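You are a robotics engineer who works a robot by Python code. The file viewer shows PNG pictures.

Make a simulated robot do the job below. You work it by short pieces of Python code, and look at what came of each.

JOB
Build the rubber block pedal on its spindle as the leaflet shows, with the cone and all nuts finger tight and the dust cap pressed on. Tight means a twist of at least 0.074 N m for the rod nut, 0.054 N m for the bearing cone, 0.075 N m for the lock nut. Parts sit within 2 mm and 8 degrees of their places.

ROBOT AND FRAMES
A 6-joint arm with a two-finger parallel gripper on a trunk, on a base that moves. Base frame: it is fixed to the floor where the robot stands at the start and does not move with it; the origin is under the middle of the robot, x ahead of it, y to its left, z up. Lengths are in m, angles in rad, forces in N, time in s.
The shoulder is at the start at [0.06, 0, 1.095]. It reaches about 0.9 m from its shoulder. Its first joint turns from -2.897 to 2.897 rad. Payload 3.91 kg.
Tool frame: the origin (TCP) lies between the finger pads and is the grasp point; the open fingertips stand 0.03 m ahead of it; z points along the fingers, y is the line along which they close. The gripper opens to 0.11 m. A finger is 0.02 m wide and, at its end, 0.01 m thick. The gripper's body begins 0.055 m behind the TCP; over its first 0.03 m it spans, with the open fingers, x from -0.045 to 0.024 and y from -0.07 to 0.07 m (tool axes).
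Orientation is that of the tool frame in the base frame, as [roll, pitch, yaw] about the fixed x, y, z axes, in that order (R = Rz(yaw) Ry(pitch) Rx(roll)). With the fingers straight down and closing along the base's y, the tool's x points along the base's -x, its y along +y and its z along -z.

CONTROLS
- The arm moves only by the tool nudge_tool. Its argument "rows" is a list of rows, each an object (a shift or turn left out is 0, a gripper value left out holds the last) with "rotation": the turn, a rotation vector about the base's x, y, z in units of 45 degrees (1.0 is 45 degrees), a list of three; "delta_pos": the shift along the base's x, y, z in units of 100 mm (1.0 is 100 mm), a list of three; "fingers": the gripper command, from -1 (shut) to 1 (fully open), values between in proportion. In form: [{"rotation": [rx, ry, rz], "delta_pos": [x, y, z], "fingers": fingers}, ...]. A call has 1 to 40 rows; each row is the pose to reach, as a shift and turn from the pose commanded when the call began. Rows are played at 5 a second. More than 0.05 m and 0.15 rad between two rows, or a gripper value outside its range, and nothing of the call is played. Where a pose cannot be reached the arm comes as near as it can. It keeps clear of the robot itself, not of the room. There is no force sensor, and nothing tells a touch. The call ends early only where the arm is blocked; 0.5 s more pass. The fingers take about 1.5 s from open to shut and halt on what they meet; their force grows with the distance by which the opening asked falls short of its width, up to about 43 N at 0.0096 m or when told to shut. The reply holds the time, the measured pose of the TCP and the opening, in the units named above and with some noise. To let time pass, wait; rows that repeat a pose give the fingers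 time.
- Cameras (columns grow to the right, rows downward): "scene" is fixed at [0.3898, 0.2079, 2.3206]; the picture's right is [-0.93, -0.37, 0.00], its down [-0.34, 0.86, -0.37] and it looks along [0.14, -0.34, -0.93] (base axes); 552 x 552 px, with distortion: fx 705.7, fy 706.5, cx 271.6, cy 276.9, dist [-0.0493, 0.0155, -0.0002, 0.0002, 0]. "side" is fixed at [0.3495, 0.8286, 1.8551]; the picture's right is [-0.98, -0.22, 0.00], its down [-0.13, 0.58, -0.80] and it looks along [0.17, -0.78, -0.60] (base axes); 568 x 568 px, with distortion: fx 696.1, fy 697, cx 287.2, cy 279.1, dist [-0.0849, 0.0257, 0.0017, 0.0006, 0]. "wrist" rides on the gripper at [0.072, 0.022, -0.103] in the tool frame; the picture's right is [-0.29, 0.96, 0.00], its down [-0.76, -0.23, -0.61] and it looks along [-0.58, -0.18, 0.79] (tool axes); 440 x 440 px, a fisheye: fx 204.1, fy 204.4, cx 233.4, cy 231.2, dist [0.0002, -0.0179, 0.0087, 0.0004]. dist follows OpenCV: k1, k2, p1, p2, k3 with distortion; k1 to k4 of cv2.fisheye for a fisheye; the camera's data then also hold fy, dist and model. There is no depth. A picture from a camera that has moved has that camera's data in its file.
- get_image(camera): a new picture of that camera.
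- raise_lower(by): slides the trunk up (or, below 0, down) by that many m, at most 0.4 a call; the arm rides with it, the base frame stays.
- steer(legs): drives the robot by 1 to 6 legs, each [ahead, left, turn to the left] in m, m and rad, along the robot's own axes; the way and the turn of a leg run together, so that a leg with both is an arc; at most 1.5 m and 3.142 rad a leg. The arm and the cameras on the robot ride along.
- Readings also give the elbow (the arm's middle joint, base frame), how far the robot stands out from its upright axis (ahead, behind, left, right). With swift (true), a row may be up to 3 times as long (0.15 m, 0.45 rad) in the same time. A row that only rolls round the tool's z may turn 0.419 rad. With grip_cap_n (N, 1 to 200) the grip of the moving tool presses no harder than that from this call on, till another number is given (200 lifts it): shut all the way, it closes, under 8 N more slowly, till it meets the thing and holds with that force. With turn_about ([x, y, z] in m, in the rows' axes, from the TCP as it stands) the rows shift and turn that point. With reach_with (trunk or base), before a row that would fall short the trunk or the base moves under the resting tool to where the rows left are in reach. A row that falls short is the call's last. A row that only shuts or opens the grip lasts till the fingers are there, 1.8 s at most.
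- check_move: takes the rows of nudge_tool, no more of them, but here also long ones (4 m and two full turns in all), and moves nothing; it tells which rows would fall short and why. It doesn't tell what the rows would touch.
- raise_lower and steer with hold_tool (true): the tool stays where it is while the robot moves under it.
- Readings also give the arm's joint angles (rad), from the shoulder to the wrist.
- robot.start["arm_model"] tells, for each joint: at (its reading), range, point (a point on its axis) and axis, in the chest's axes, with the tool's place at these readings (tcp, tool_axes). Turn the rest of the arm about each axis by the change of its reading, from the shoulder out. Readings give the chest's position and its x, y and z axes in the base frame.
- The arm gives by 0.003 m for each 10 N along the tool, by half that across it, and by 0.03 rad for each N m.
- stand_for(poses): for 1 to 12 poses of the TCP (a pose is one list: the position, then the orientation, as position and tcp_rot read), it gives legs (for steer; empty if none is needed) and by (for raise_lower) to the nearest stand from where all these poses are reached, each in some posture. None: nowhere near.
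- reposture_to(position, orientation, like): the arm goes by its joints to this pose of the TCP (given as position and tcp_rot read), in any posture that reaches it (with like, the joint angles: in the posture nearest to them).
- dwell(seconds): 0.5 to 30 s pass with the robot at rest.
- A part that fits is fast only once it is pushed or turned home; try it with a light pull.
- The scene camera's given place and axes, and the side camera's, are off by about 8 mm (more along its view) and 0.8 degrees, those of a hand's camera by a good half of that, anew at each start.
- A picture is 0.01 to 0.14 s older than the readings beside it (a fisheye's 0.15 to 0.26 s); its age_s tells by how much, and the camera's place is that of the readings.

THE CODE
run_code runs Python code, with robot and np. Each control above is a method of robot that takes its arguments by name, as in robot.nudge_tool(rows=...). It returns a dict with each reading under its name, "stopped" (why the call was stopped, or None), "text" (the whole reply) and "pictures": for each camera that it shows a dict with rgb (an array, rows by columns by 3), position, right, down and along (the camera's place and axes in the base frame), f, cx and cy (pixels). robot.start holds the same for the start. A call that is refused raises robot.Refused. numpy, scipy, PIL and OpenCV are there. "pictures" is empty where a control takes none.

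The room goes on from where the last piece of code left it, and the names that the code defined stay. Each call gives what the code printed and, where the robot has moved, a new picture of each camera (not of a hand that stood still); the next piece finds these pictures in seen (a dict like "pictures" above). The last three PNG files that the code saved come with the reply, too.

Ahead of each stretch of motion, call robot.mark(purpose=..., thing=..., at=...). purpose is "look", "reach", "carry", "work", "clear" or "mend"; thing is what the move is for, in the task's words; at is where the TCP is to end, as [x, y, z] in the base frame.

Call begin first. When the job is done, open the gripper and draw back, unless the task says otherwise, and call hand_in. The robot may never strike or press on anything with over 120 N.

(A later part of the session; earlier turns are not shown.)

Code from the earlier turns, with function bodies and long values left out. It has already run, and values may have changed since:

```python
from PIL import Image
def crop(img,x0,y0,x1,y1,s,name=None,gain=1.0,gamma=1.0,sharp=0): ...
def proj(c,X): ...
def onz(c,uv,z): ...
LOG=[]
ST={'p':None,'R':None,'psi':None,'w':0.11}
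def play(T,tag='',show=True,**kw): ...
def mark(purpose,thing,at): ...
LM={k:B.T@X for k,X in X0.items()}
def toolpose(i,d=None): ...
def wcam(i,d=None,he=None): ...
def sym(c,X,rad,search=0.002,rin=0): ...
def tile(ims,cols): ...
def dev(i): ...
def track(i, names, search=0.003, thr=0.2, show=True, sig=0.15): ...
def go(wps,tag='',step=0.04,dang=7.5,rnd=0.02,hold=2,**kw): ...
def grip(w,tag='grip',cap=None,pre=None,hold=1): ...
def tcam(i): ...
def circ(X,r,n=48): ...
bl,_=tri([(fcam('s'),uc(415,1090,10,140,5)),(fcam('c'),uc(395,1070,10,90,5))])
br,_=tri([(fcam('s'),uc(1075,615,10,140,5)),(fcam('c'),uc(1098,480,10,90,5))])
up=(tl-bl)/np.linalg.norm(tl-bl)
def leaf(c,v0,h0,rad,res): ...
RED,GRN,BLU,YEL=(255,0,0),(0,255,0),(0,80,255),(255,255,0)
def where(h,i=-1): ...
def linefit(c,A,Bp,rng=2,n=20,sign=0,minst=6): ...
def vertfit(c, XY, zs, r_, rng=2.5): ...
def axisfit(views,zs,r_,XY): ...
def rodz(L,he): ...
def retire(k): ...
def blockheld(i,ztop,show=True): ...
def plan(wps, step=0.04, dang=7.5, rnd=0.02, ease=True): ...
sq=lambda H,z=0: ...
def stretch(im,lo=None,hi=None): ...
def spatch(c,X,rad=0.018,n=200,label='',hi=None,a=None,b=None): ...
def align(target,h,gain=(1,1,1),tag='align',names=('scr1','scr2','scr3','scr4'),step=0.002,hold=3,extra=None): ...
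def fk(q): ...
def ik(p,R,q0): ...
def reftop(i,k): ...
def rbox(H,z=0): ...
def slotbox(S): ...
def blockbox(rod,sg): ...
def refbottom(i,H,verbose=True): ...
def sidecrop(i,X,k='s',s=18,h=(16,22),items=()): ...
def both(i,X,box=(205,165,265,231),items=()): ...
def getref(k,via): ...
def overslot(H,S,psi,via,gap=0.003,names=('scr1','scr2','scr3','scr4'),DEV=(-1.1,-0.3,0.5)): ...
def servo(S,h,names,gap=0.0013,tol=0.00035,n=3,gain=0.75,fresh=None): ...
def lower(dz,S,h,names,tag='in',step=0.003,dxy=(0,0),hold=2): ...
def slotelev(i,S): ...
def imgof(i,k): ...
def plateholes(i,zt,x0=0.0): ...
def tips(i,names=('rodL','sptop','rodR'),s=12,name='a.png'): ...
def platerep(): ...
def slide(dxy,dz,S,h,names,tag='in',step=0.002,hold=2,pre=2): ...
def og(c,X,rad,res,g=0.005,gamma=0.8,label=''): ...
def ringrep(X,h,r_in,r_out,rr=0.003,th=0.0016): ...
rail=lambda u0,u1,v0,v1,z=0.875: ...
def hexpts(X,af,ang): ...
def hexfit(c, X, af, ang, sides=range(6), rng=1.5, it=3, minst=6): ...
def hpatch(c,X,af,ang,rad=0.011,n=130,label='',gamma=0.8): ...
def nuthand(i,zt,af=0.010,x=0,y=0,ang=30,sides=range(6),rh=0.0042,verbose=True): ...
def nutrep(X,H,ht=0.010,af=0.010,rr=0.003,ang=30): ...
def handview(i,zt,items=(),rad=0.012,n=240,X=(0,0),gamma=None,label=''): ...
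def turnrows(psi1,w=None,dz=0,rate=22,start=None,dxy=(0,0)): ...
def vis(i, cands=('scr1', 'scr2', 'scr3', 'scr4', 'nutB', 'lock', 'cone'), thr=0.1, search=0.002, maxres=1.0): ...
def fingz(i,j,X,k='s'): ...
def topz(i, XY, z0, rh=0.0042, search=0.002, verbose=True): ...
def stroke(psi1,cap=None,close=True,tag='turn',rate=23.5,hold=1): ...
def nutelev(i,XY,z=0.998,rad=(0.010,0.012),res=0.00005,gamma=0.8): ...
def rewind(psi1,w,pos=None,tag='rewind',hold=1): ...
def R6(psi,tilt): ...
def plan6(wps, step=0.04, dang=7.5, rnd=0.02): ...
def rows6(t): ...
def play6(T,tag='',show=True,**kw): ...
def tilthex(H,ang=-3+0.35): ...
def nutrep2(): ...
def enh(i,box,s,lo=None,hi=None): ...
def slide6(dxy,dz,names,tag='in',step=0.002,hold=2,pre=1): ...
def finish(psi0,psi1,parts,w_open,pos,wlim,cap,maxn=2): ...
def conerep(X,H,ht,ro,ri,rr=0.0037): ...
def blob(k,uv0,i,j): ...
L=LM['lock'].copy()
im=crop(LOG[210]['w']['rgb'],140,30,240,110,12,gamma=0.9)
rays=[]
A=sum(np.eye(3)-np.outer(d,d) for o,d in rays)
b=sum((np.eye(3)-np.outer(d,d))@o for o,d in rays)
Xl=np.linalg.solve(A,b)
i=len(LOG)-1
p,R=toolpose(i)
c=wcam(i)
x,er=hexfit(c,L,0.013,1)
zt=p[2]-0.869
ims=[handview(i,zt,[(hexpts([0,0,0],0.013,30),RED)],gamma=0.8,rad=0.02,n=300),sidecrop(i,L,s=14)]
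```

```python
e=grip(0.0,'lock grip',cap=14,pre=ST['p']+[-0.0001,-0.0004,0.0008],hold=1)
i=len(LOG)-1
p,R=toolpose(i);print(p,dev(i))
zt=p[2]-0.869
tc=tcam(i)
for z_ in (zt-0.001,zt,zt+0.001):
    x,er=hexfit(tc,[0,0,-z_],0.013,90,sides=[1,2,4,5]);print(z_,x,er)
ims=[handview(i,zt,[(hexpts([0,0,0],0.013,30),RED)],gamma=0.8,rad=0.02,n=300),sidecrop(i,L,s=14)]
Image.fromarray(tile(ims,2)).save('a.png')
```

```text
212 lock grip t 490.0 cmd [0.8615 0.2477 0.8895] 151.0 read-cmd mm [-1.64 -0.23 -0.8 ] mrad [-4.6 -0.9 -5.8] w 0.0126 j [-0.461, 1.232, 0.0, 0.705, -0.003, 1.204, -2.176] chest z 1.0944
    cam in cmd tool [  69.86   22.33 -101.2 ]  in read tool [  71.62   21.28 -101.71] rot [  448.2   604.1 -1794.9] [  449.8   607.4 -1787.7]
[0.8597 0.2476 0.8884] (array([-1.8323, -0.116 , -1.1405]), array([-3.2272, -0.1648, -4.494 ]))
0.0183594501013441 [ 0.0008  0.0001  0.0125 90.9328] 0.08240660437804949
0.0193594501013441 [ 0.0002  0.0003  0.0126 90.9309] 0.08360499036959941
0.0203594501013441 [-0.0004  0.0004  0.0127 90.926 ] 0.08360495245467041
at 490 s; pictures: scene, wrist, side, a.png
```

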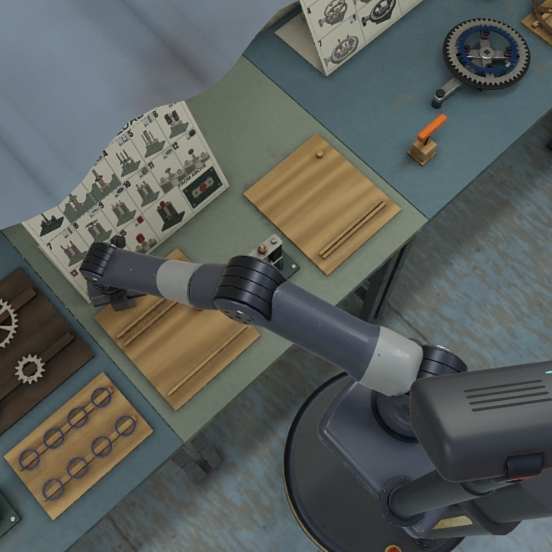

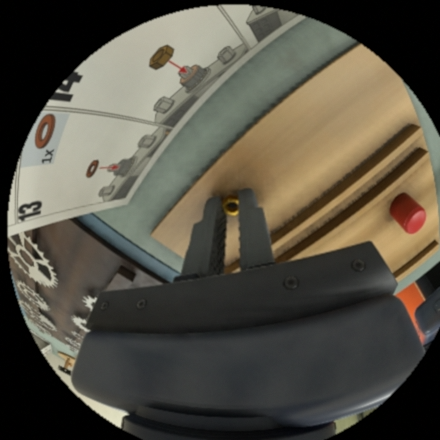

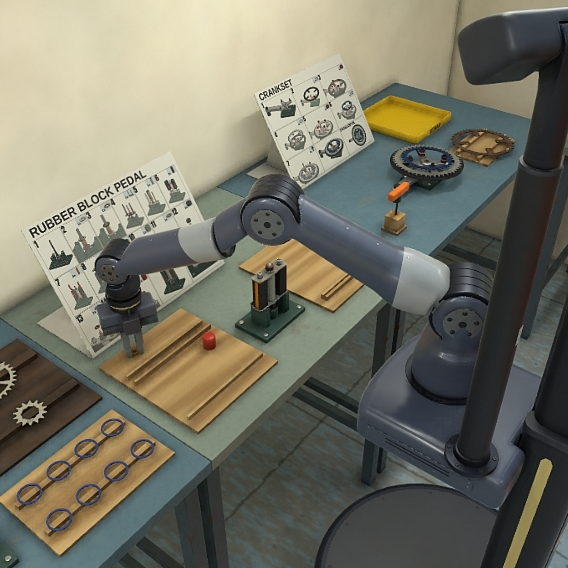

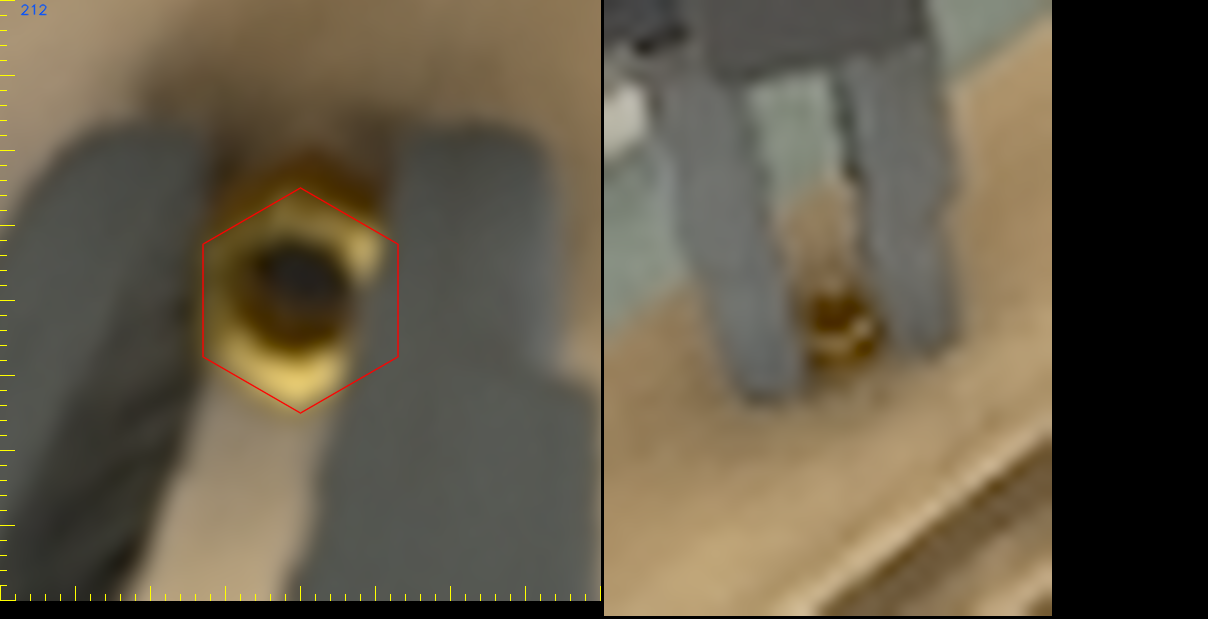

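```python
retire('lock')
HL=np.array([0.0001,-0.0003,0.0257]);SP=LM['sptop'].copy()
tgt=np.array([0.7100,-0.0178,1.0405])
mark('carry','lock nut',[0.7098,-0.0177,1.034])
wps=[(ST['p']+[0,0,0.06],None,None,0.03),(tgt+[0.02,0.04,0.03],164,None,0.04),(tgt+[0,0,0.016],166,None,0.025),(tgt,166,None,0.01)]
T=plan(wps,rnd=0.03);print(np.round(T,4))
e=go(wps,'lock over',rnd=0.03,hold=2)
i=len(LOG)-1
print(vis(i))
print('err',(SP-where(HL))*1e3)
hp=hexpts(HL,0.013,30)
both(i,SP,box=(205,173,259,232),items=[('w',circ(SP,0.003),GRN),('w',circ(SP-[0,0,0.009],0.0075),GRN),('t',hp,RED),('t',hp-[0,0,0.0063],BLU)])
```

```text
[[  0.8615   0.2477   0.8949 151.       0.    ]
 [  0.8615   0.2477   0.9109 151.       0.    ]
 [  0.8604   0.2459   0.9368 151.1043   0.    ]
 [  0.8506   0.229    0.9594 152.0759   0.    ]
 [  0.8335   0.1997   0.9753 153.7668   0.    ]
 [  0.8162   0.1701   0.9911 155.4738   0.    ]
 [  0.799    0.1405   1.007  157.1809   0.    ]
 [  0.7817   0.1109   1.0229 158.8879   0.    ]
 [  0.7644   0.0813   1.0388 160.595    0.    ]
 [  0.7472   0.0517   1.0547 162.2987   0.    ]
 [  0.7327   0.0265   1.066  163.7309   0.    ]
 [  0.7217   0.0056   1.0647 164.8277   0.    ]
 [  0.7131  -0.0116   1.0587 165.6892   0.    ]
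 [  0.7101  -0.0177   1.0511 165.9944   0.    ]
 [  0.71    -0.0178   1.0432 166.       0.    ]
 [  0.71    -0.0178   1.0405 166.       0.    ]]
213 lock over t 493.7 cmd [ 0.71   -0.0178  1.0405] 166.0 read-cmd mm [-0.45  0.03 -0.5 ] mrad [-1.6  4.5  1.4] w 0.0126 j [-0.038, 0.476, 0.0, 1.587, -0.002, 1.082, -2.866] chest z 1.0939
    cam in cmd tool [  72.07   22.93 -101.9 ]  in read tool [  72.07   23.21 -102.63] rot [  454.4   606.9 -1790.7] [  448.7   606.8 -1791.5]
pnp 213 d [-1.2  0.   0.  -0.7  3.6 -1. ] res {'scr1': [0.1, -0.1], 'scr3': [0.1, 0.2], 'scr4': [-0.2, 0.0]}
    true-cmd [-1.81 -0.86 -0.4 ] [-1.72  8.68 -0.01] tip at [ 0.708  -0.0187  1.0149]
['scr1', 'scr3', 'scr4']
err [ 0.4654 -0.2731 -1.8201]
at 494 s; pictures: scene, wrist, side, a.png
```

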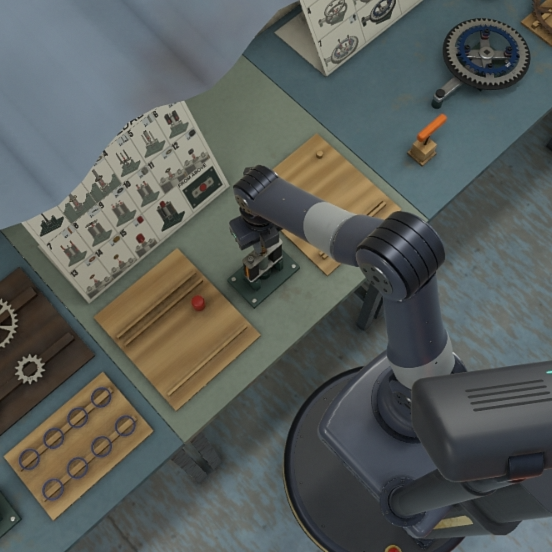

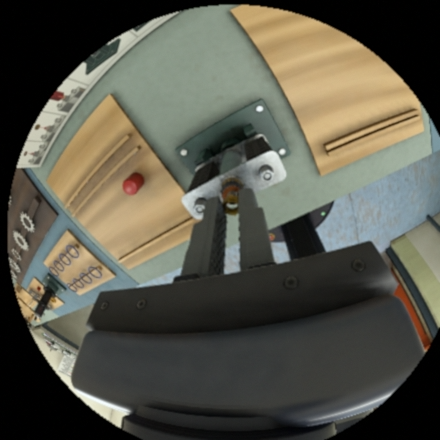

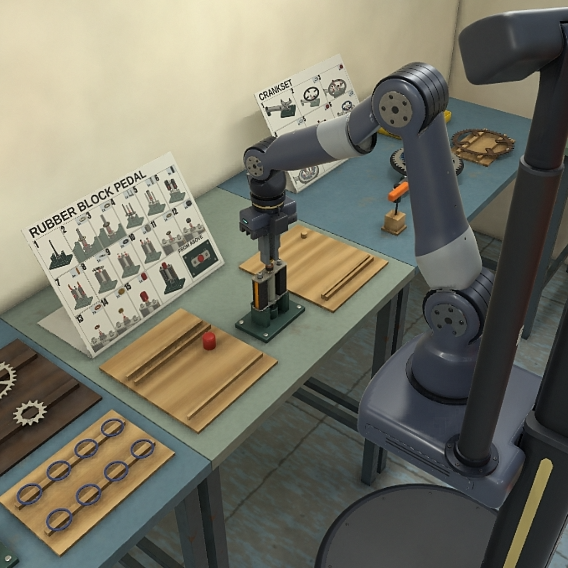

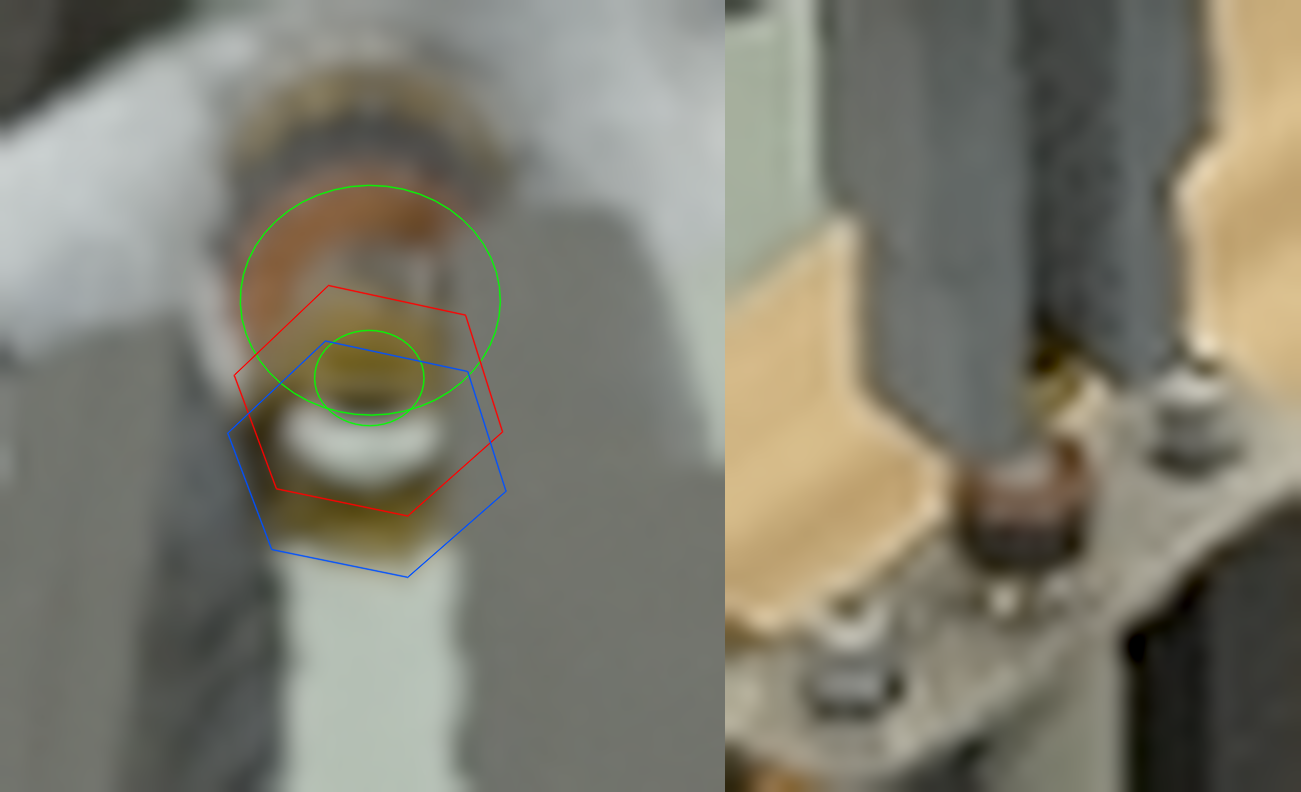

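```python
N166=['scr1','scr3','scr4']
got=slide([0.0003,-0.0002],0.004,SP,HL,N166,pre=1)
i=len(LOG)-1;print(dev(i),LOG[i]['width'],toolpose(i)[0])
both(i,SP,box=(205,173,259,232),items=[('w',circ(SP,0.003),GRN),('w',circ(SP-[0,0,0.009],0.0075),GRN),('t',hp,RED),('t',hp-[0,0,0.0063],BLU)])
```

```text
pnp 214 d [ 0.1  0.6 -0.2  1.   0.2 -0.7] res {'scr1': [0.0, -0.1], 'scr3': [0.1, 0.1], 'scr4': [-0.2, 0.1]}
    true-cmd [-2.22 -1.42  0.76] [-0.53  6.32  0.08] tip at [ 0.7079 -0.0194  1.0121]
  lowered 2.84 of 4.0 err [0.51 0.45 1.02]
(array([-2.2216, -1.4159,  0.7634]), array([-0.5331,  6.3192,  0.0813])) 0.0126 [ 0.7081 -0.0194  1.0373]
at 495 s; pictures: scene, wrist, side, a.png
```

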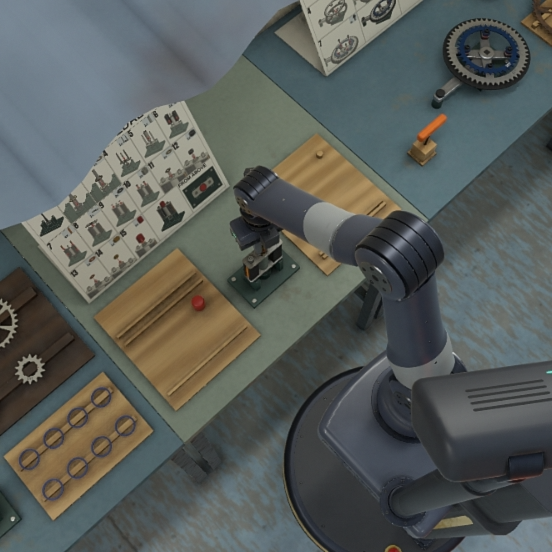

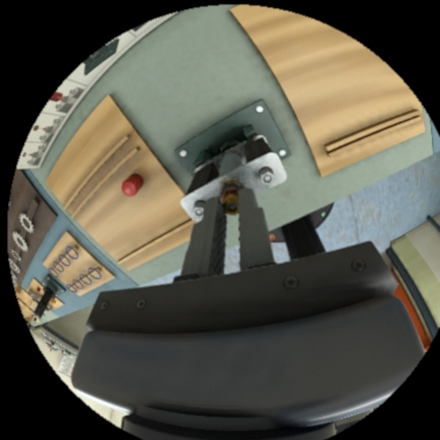

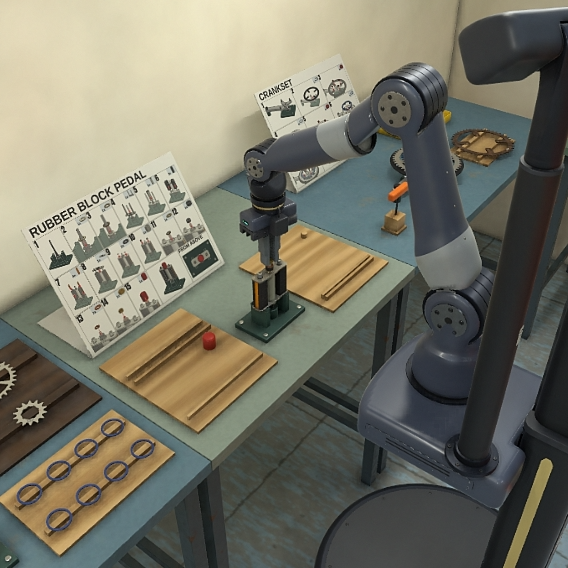

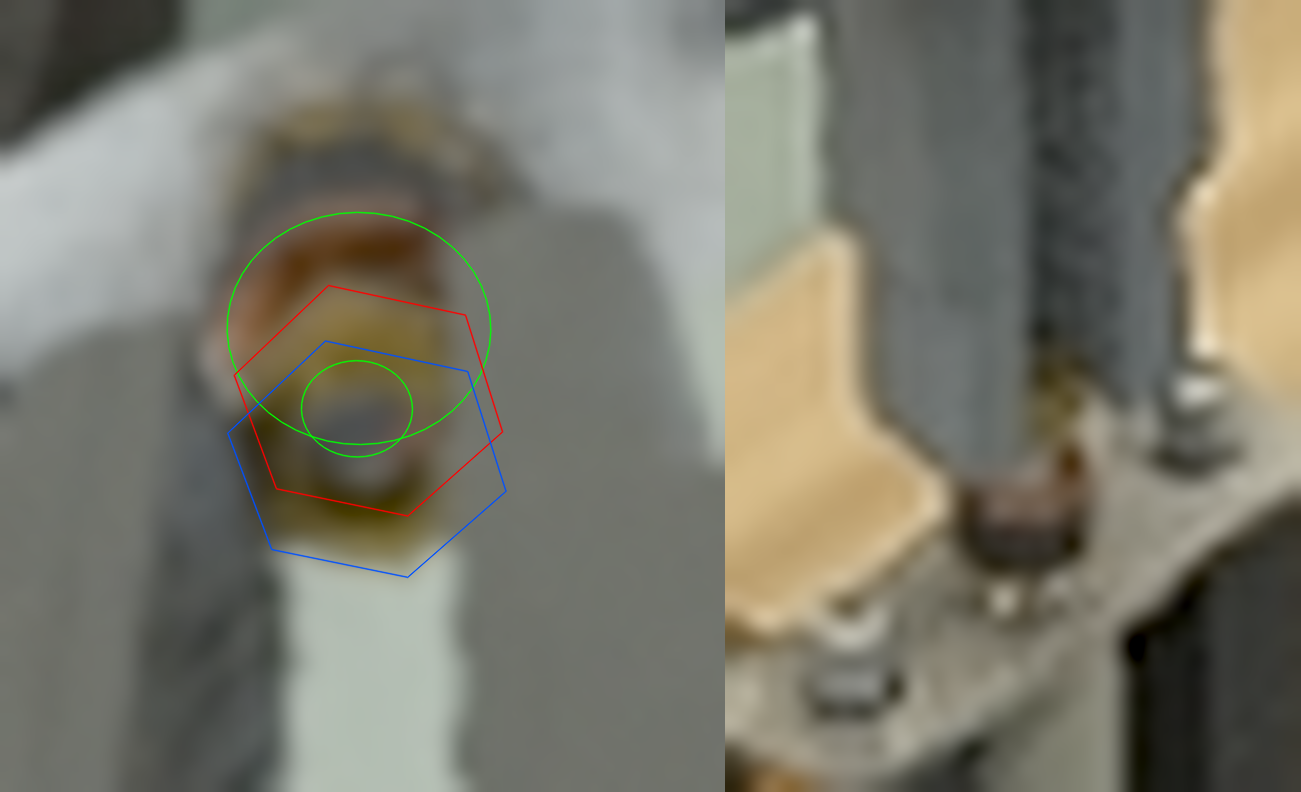

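```python
got=slide([0.0002,0.0003],0.0035,SP,HL,N166,pre=1)
i=len(LOG)-1;print(dev(i),LOG[i]['width'],toolpose(i)[0])
both(i,SP,box=(205,173,259,232),items=[('w',circ(SP,0.003),GRN),('w',circ(SP-[0,0,0.009],0.0075),GRN),('t',hp,RED),('t',hp-[0,0,0.0063],BLU)])
```

```text
pnp 215 d [-0.7  0.1  0.  -0.1  1.8 -1.1] res {'scr1': [0.1, -0.0], 'scr3': [-0.1, 0.1], 'scr4': [0.0, -0.0]}
    true-cmd [-1.78 -1.13  0.98] [-0.67  7.29 -0.6 ] tip at [ 0.7085 -0.0189  1.0088]
  lowered 3.28 of 3.5 err [-0.1  -0.13  4.3 ]
(array([-1.7796, -1.1349,  0.9804]), array([-0.6683,  7.2941, -0.5967])) 0.0126 [ 0.7087 -0.0188  1.034 ]
at 496 s; pictures: scene, wrist, side, a.png
```

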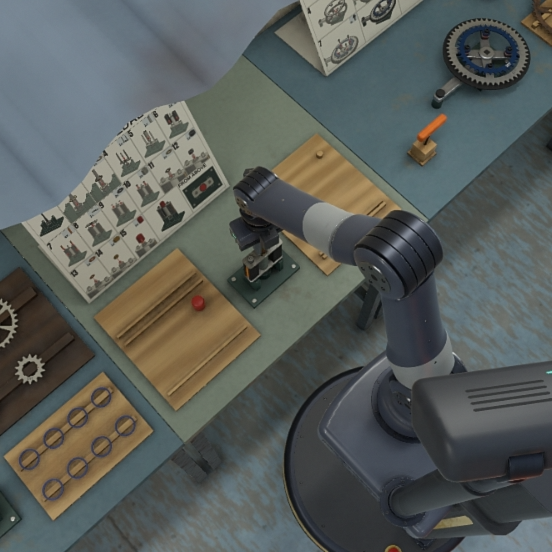

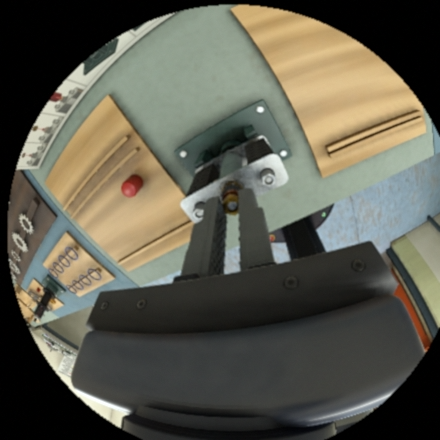

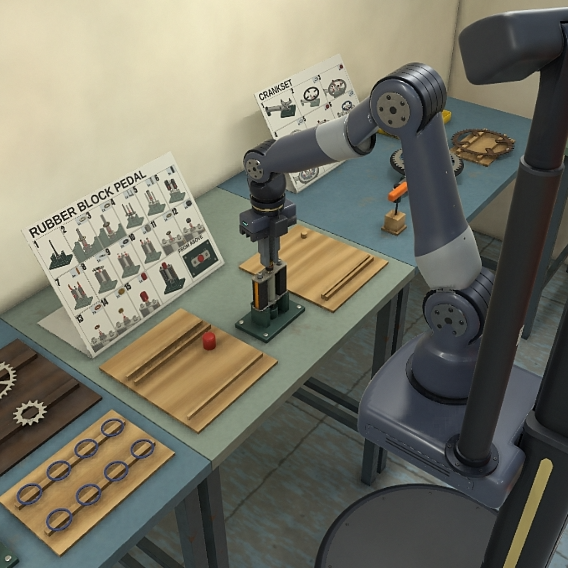

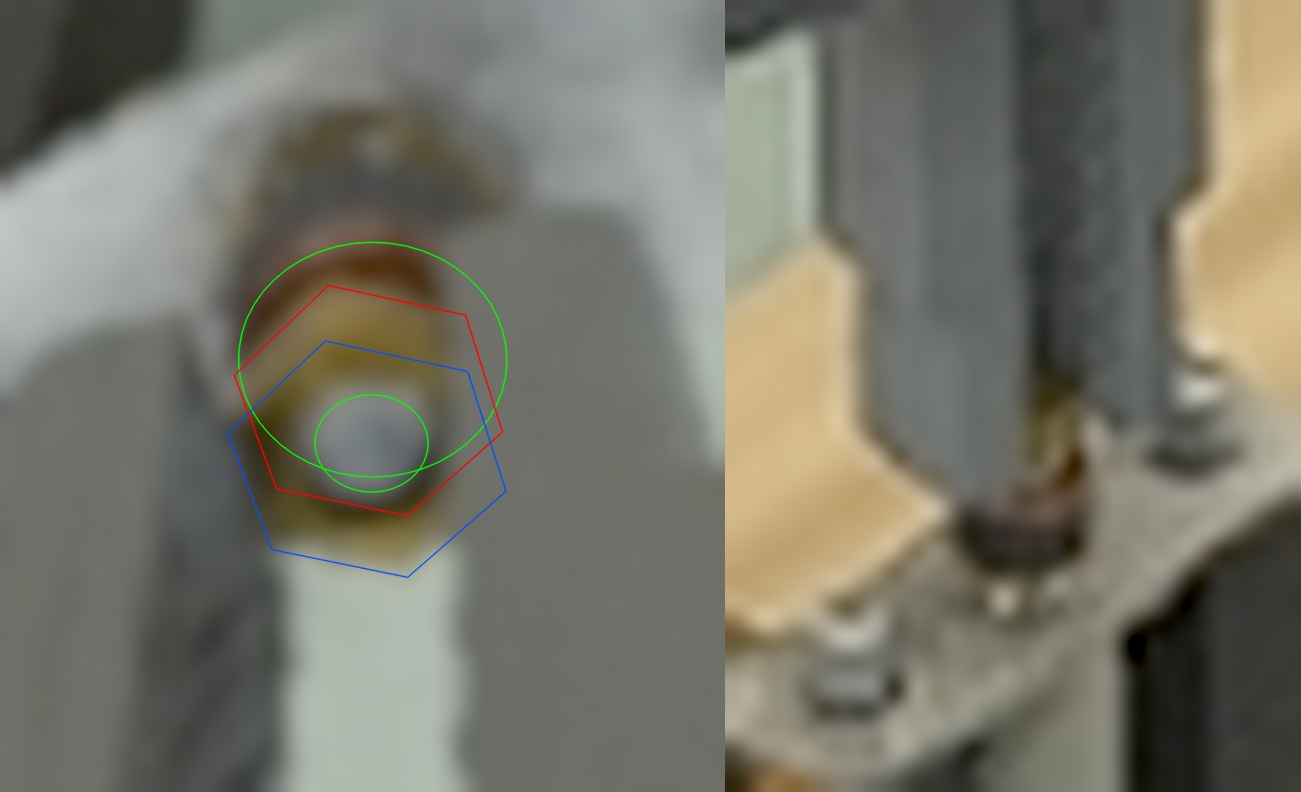

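```python
got=slide([-0.0001,0.0],0.003,SP,HL,N166,pre=0)
i=len(LOG)-1;print(dev(i),LOG[i]['width'],toolpose(i)[0])
both(i,SP,box=(205,173,259,232),items=[('w',circ(SP,0.003),GRN),('w',circ(SP-[0,0,0.009],0.0075),GRN),('t',hp,RED),('t',hp-[0,0,0.0063],BLU)])
```

```text
pnp 216 d [-0.2  0.2 -0.2 -0.1  0.9 -1.2] res {'scr1': [0.1, -0.1], 'scr3': [0.0, 0.1], 'scr4': [-0.1, 0.0]}
    true-cmd [-1.58 -1.23  4.54] [ 0.    5.22 -0.32] tip at [ 0.7087 -0.0189  1.0093]
  lowered -0.56 of 3.0 err [-0.26 -0.05  3.75]
(array([-1.5815, -1.2296,  4.5358]), array([ 0.0049,  5.2239, -0.3212])) 0.0126 [ 0.7088 -0.0189  1.0345]
at 497 s; pictures: scene, wrist, side, a.png
```

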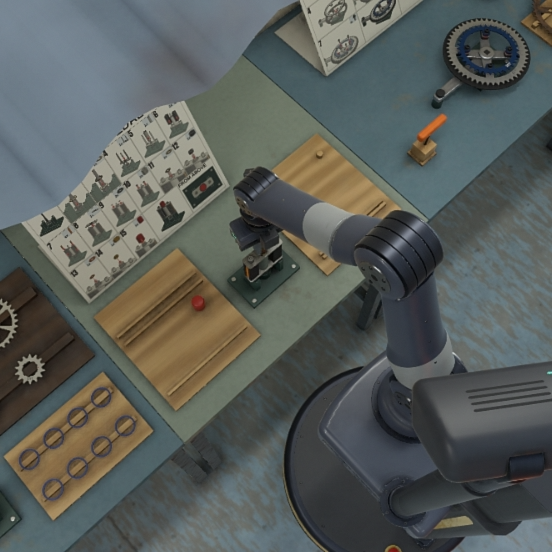

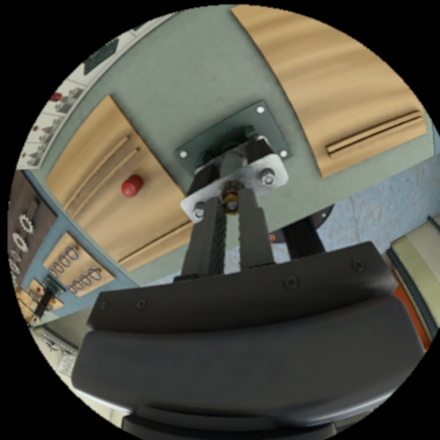

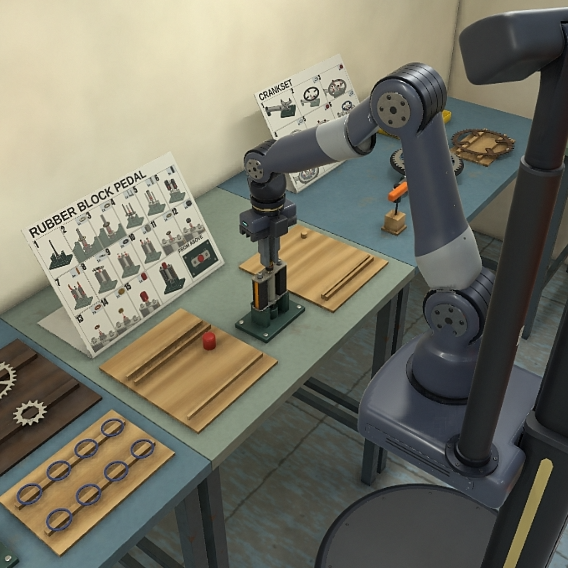

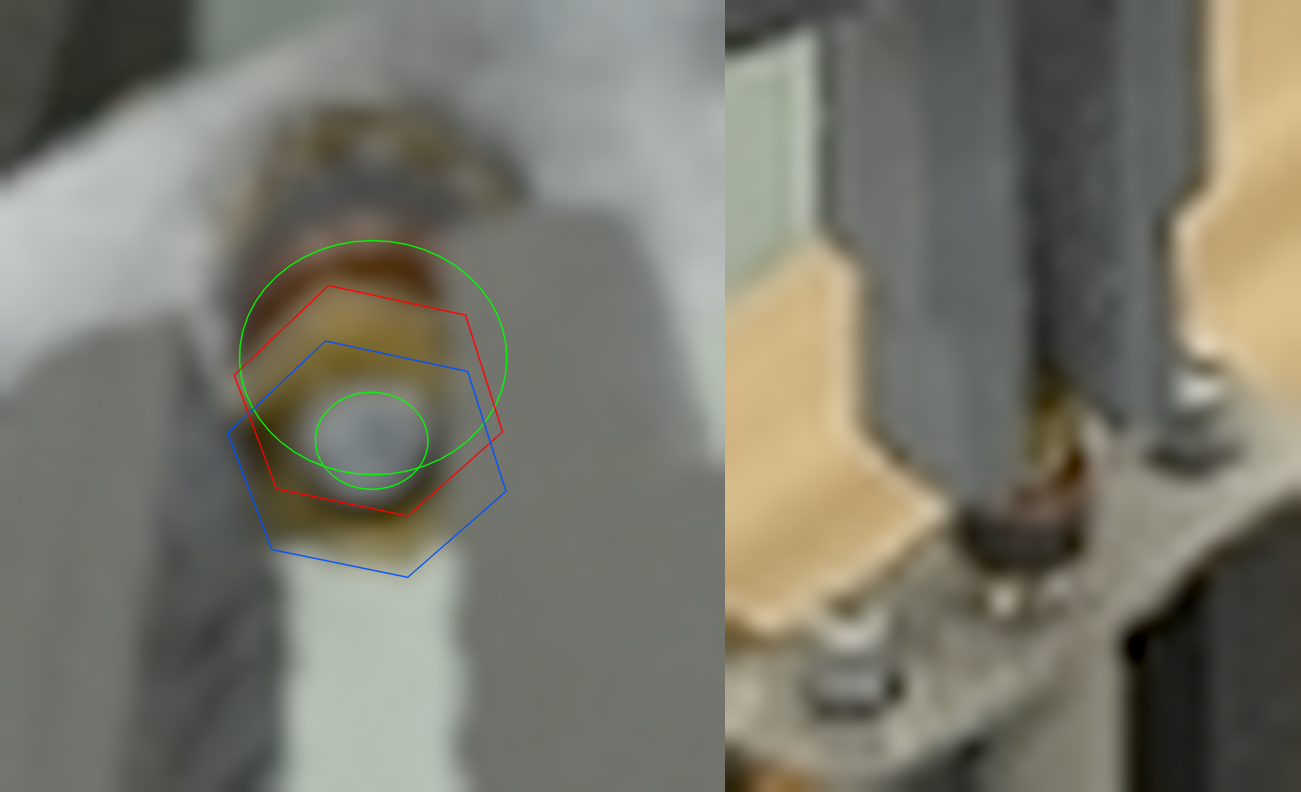

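```python
mark('work','lock nut',ST['p'])
q=np.r_[ST['p'],ST['psi'],0.0]
T=turnrows(-164,start=q,rate=23.5)
e=play(np.vstack([T,T[-1:],T[-1:]]),'lock turn',grip_cap_n=18)
i=len(LOG)-1;print(vis(i));print(dev(i),toolpose(i)[0],'err',(SP-where(HL))*1e3)
both(i,SP,box=(205,173,259,232),items=[('w',circ(SP,0.003),GRN),('w',circ(SP-[0,0,0.009],0.0075),GRN),('t',hp,RED),('t',hp-[0,0,0.0063],BLU)])
```

```text
217 lock turn t 500.5 cmd [ 0.7104 -0.0177  1.03  ] -164.0 read-cmd mm [-1.45 -0.69  1.9 ] mrad [-2.6 -3.9 -3.2] w 0.0125 j [-0.038, 0.487, 0.0, 1.602, -0.002, 1.049, 2.896] chest z 1.0939
    cam in cmd tool [  69.54   21.72 -106.1 ]  in read tool [  71.5    21.6  -103.91] rot [  448.4   600.7 -1792.7] [  449.4   604.8 -1788. ]
pnp 217 d [-0.2  0.1  0.2  0.7  0.4  2.9] res {'scr1': [-0.0, 0.2], 'scr4': [0.1, -0.1]}
    true-cmd [-1.82 -0.81  2.85] [-1.93 -3.01  1.24] tip at [ 0.7087 -0.0186  1.0076]
['scr1', 'scr4']
(array([-1.8215, -0.8127,  2.846 ]), array([-1.9294, -3.0069,  1.2374])) [ 0.7086 -0.0185  1.0328] err [-0.0707 -0.4643  5.4379]
at 501 s; pictures: scene, wrist, side, a.png
```

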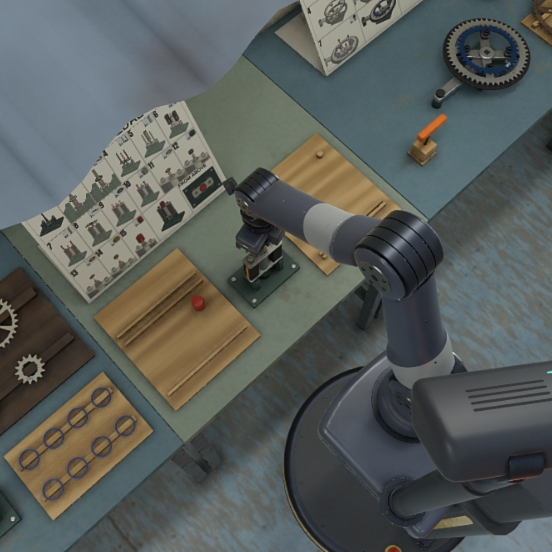

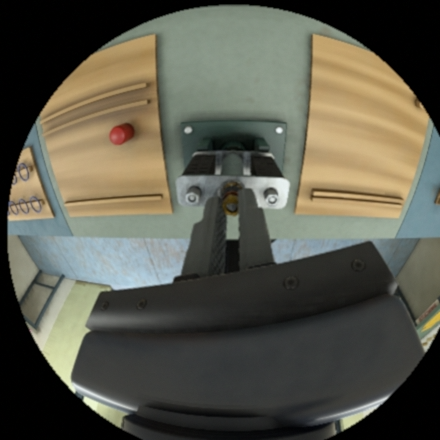

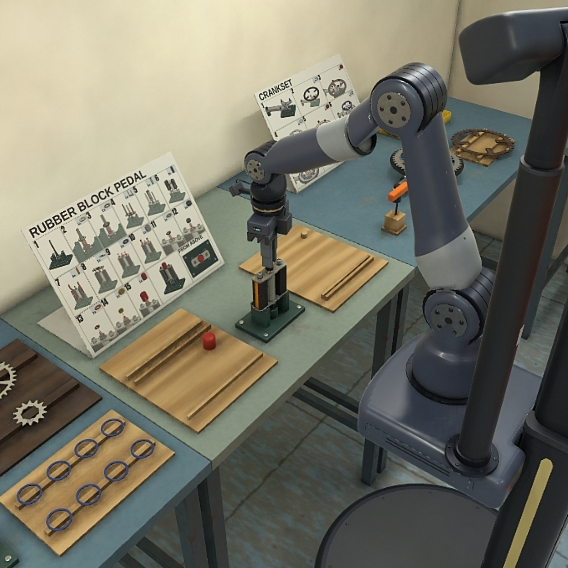

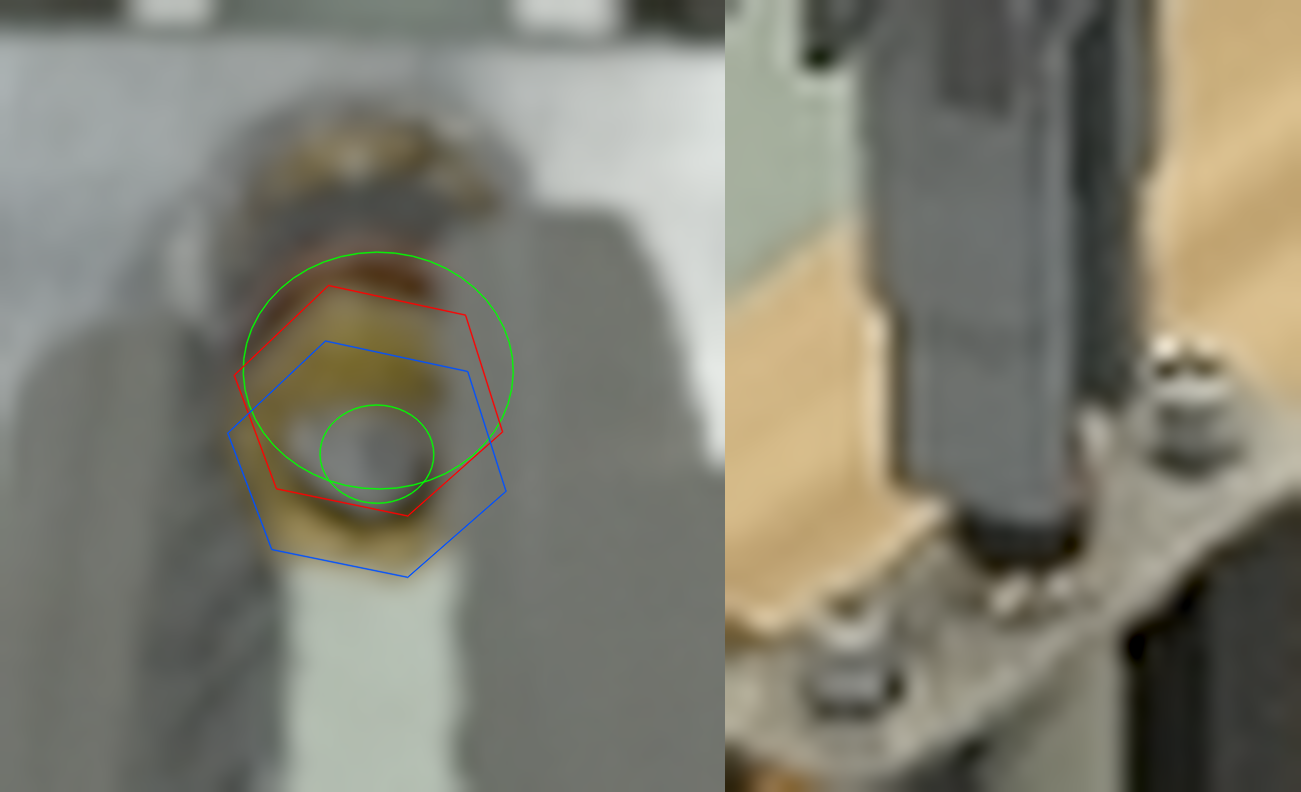

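```python
mark('work','lock nut',[0.7099,-0.0177,1.031])
rewind(136,0.0205,pos=[0.7100,-0.0177,1.0316],hold=2)
i=len(LOG)-1;print(vis(i),dev(i),toolpose(i)[0],LOG[i]['width'])
a=nutelev(i,SP,z=1.005,rad=(0.014,0.014),res=0.00005)
b=handview(i,toolpose(i)[0][2]-1.013,[(hexpts([0,0,0],0.013,30),RED)],gamma=0.8,rad=0.016,n=280)
Image.fromarray(tile([a,b],2)).save('a.png')
```

```text
pnp 218 d [ 0.4  0.2  0.  -0.  -0.7 -1. ] res {'scr1': [-0.1, -0.1], 'scr3': [0.1, 0.0], 'scr4': [-0.1, 0.1]}
    true-cmd [-1.48 -0.43  0.9 ] [-1.49  2.83  1.99] tip at [ 0.7085 -0.0182  1.0073]
['scr1', 'scr3', 'scr4'] (array([-1.4774, -0.431 ,  0.8966]), array([-1.4877,  2.8335,  1.9898])) [ 0.7085 -0.0181  1.0325] 0.0209
at 505 s; pictures: scene, wrist, side, a.png
```

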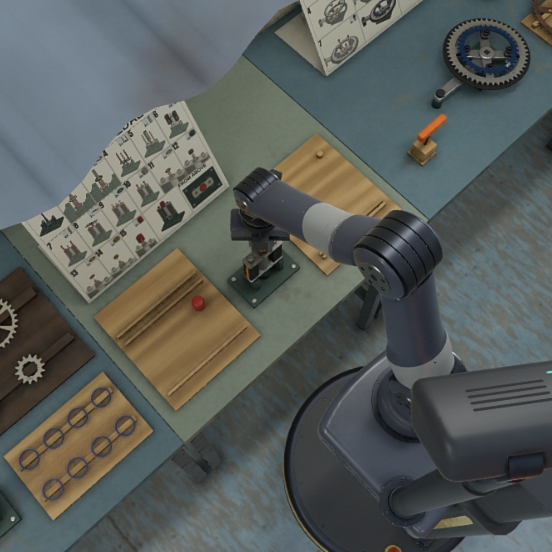

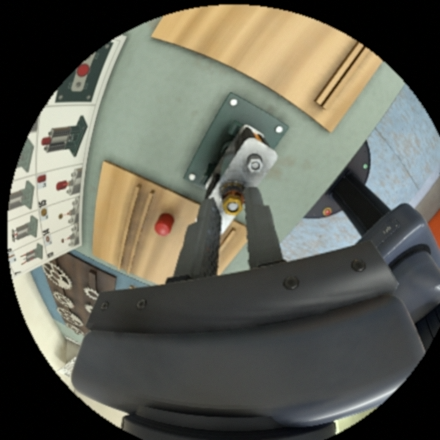

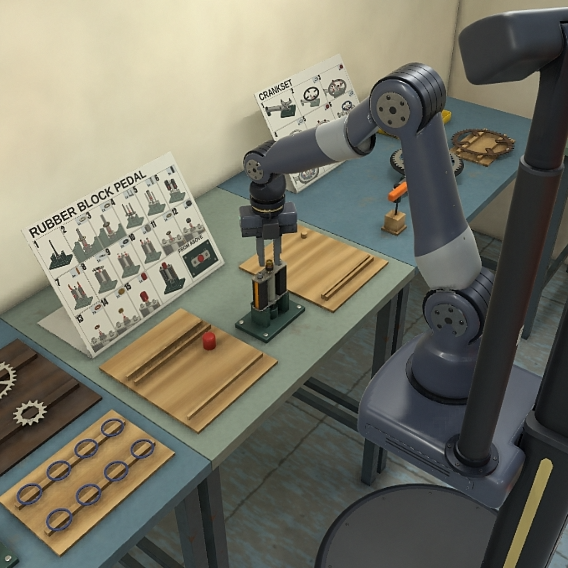

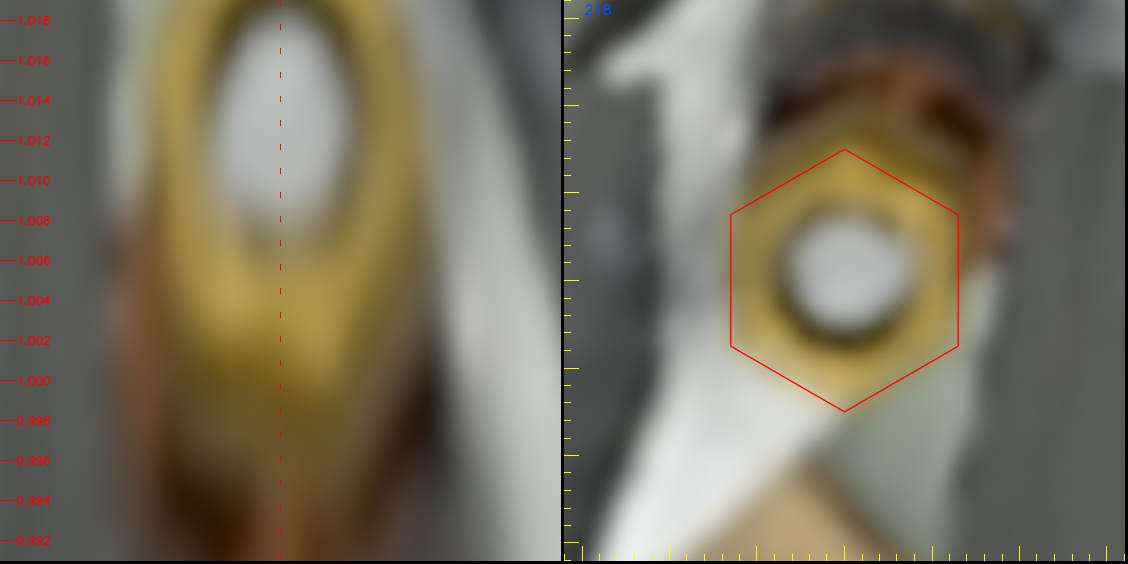

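```python
e=stroke(-164,cap=20)
if e['width']<0.0130:
    rewind(136,0.0205,pos=[0.7100,-0.0179,1.0308],hold=1)
    e=stroke(-164,cap=20,hold=2)
i=len(LOG)-1;print(vis(i),dev(i),toolpose(i)[0],LOG[i]['width'])
both(i,SP,box=(205,173,259,232),items=[('w',circ(SP,0.003),GRN),('w',circ(SP-[0,0,0.009],0.0075),GRN),('t',hp,RED),('t',hp-[0,0,0.0063],BLU)])
```

```text
219 turn psi -164.0 w 0.0124 z 1.0315 yaw lag mrad -4.2 t None
221 turn psi -164.0 w 0.0124 z 1.0309 yaw lag mrad -7.2 t None
pnp 221 d [ 0.2 -0.7  0.3 -1.7 -0.6  0.2] res {'scr1': [-0.1, 0.0], 'scr4': [0.1, -0.0]}
    true-cmd [-0.69 -0.26  0.47] [ 1.69 -3.73 -5.77] tip at [ 0.7094 -0.0181  1.0061]
['scr1', 'scr4'] (array([-0.6873, -0.2604,  0.4686]), array([ 1.6857, -3.7315, -5.772 ])) [ 0.7093 -0.0182  1.0313] 0.0124
at 517 s; pictures: scene, wrist, side, a.png
```

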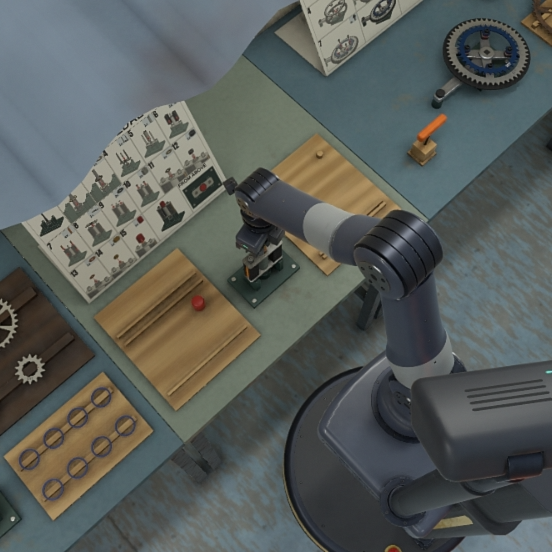

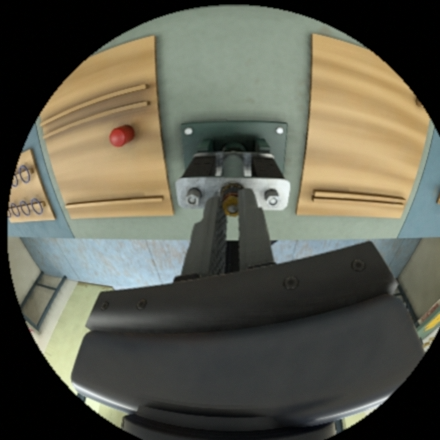

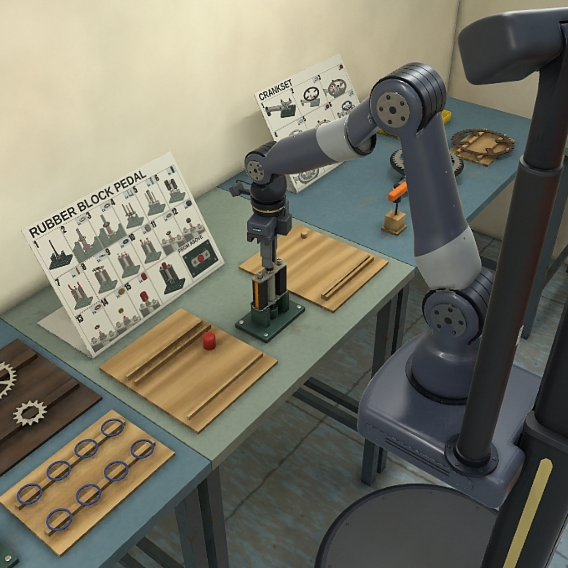

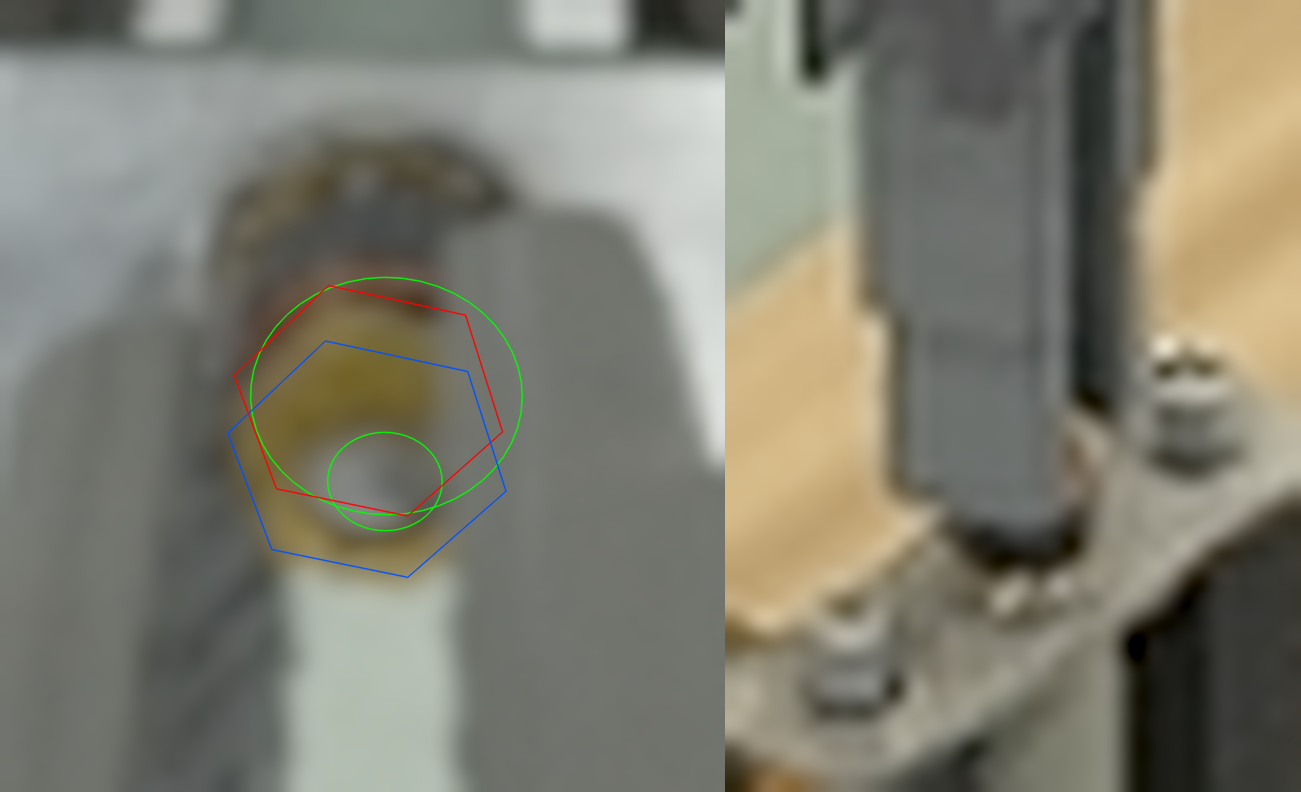

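```python
rewind(136,0.0205,pos=[0.7098,-0.0180,1.0301],hold=2)
i=len(LOG)-1;print(vis(i),dev(i),toolpose(i)[0],LOG[i]['width'])
a=nutelev(i,SP,z=1.003,rad=(0.014,0.016),res=0.00005)
b=handview(i,toolpose(i)[0][2]-1.011,[(hexpts([0,0,0],0.013,30),RED)],gamma=0.8,rad=0.016,n=280)
Image.fromarray(tile([a,b],2)).save('a.png')
for k,a_ in enumerate((-14,-164)):
    e=stroke(a_,cap=20,close=(k==0))
    if e['width']>0.0129:break
```

```text
pnp 222 d [ 0.2 -1.1  0.5 -1.7 -0.6  0.3] res {'scr1': [-0.1, 0.1], 'scr3': [0.1, -0.1], 'scr4': [0.0, -0.1]}
    true-cmd [-2.09 -1.66  0.56] [-4.62  1.33 -1.74] tip at [ 0.7077 -0.0198  1.0055]
['scr1', 'scr3', 'scr4'] (array([-2.0932, -1.6603,  0.5599]), array([-4.6202,  1.3311, -1.738 ])) [ 0.7077 -0.0197  1.0307] 0.0204
223 turn psi -14.0 w 0.0124 z 1.0302 yaw lag mrad -0.2 t None
224 turn psi -164.0 w 0.0124 z 1.0298 yaw lag mrad -2.2 t None
at 526 s; pictures: scene, wrist, side, a.png
```

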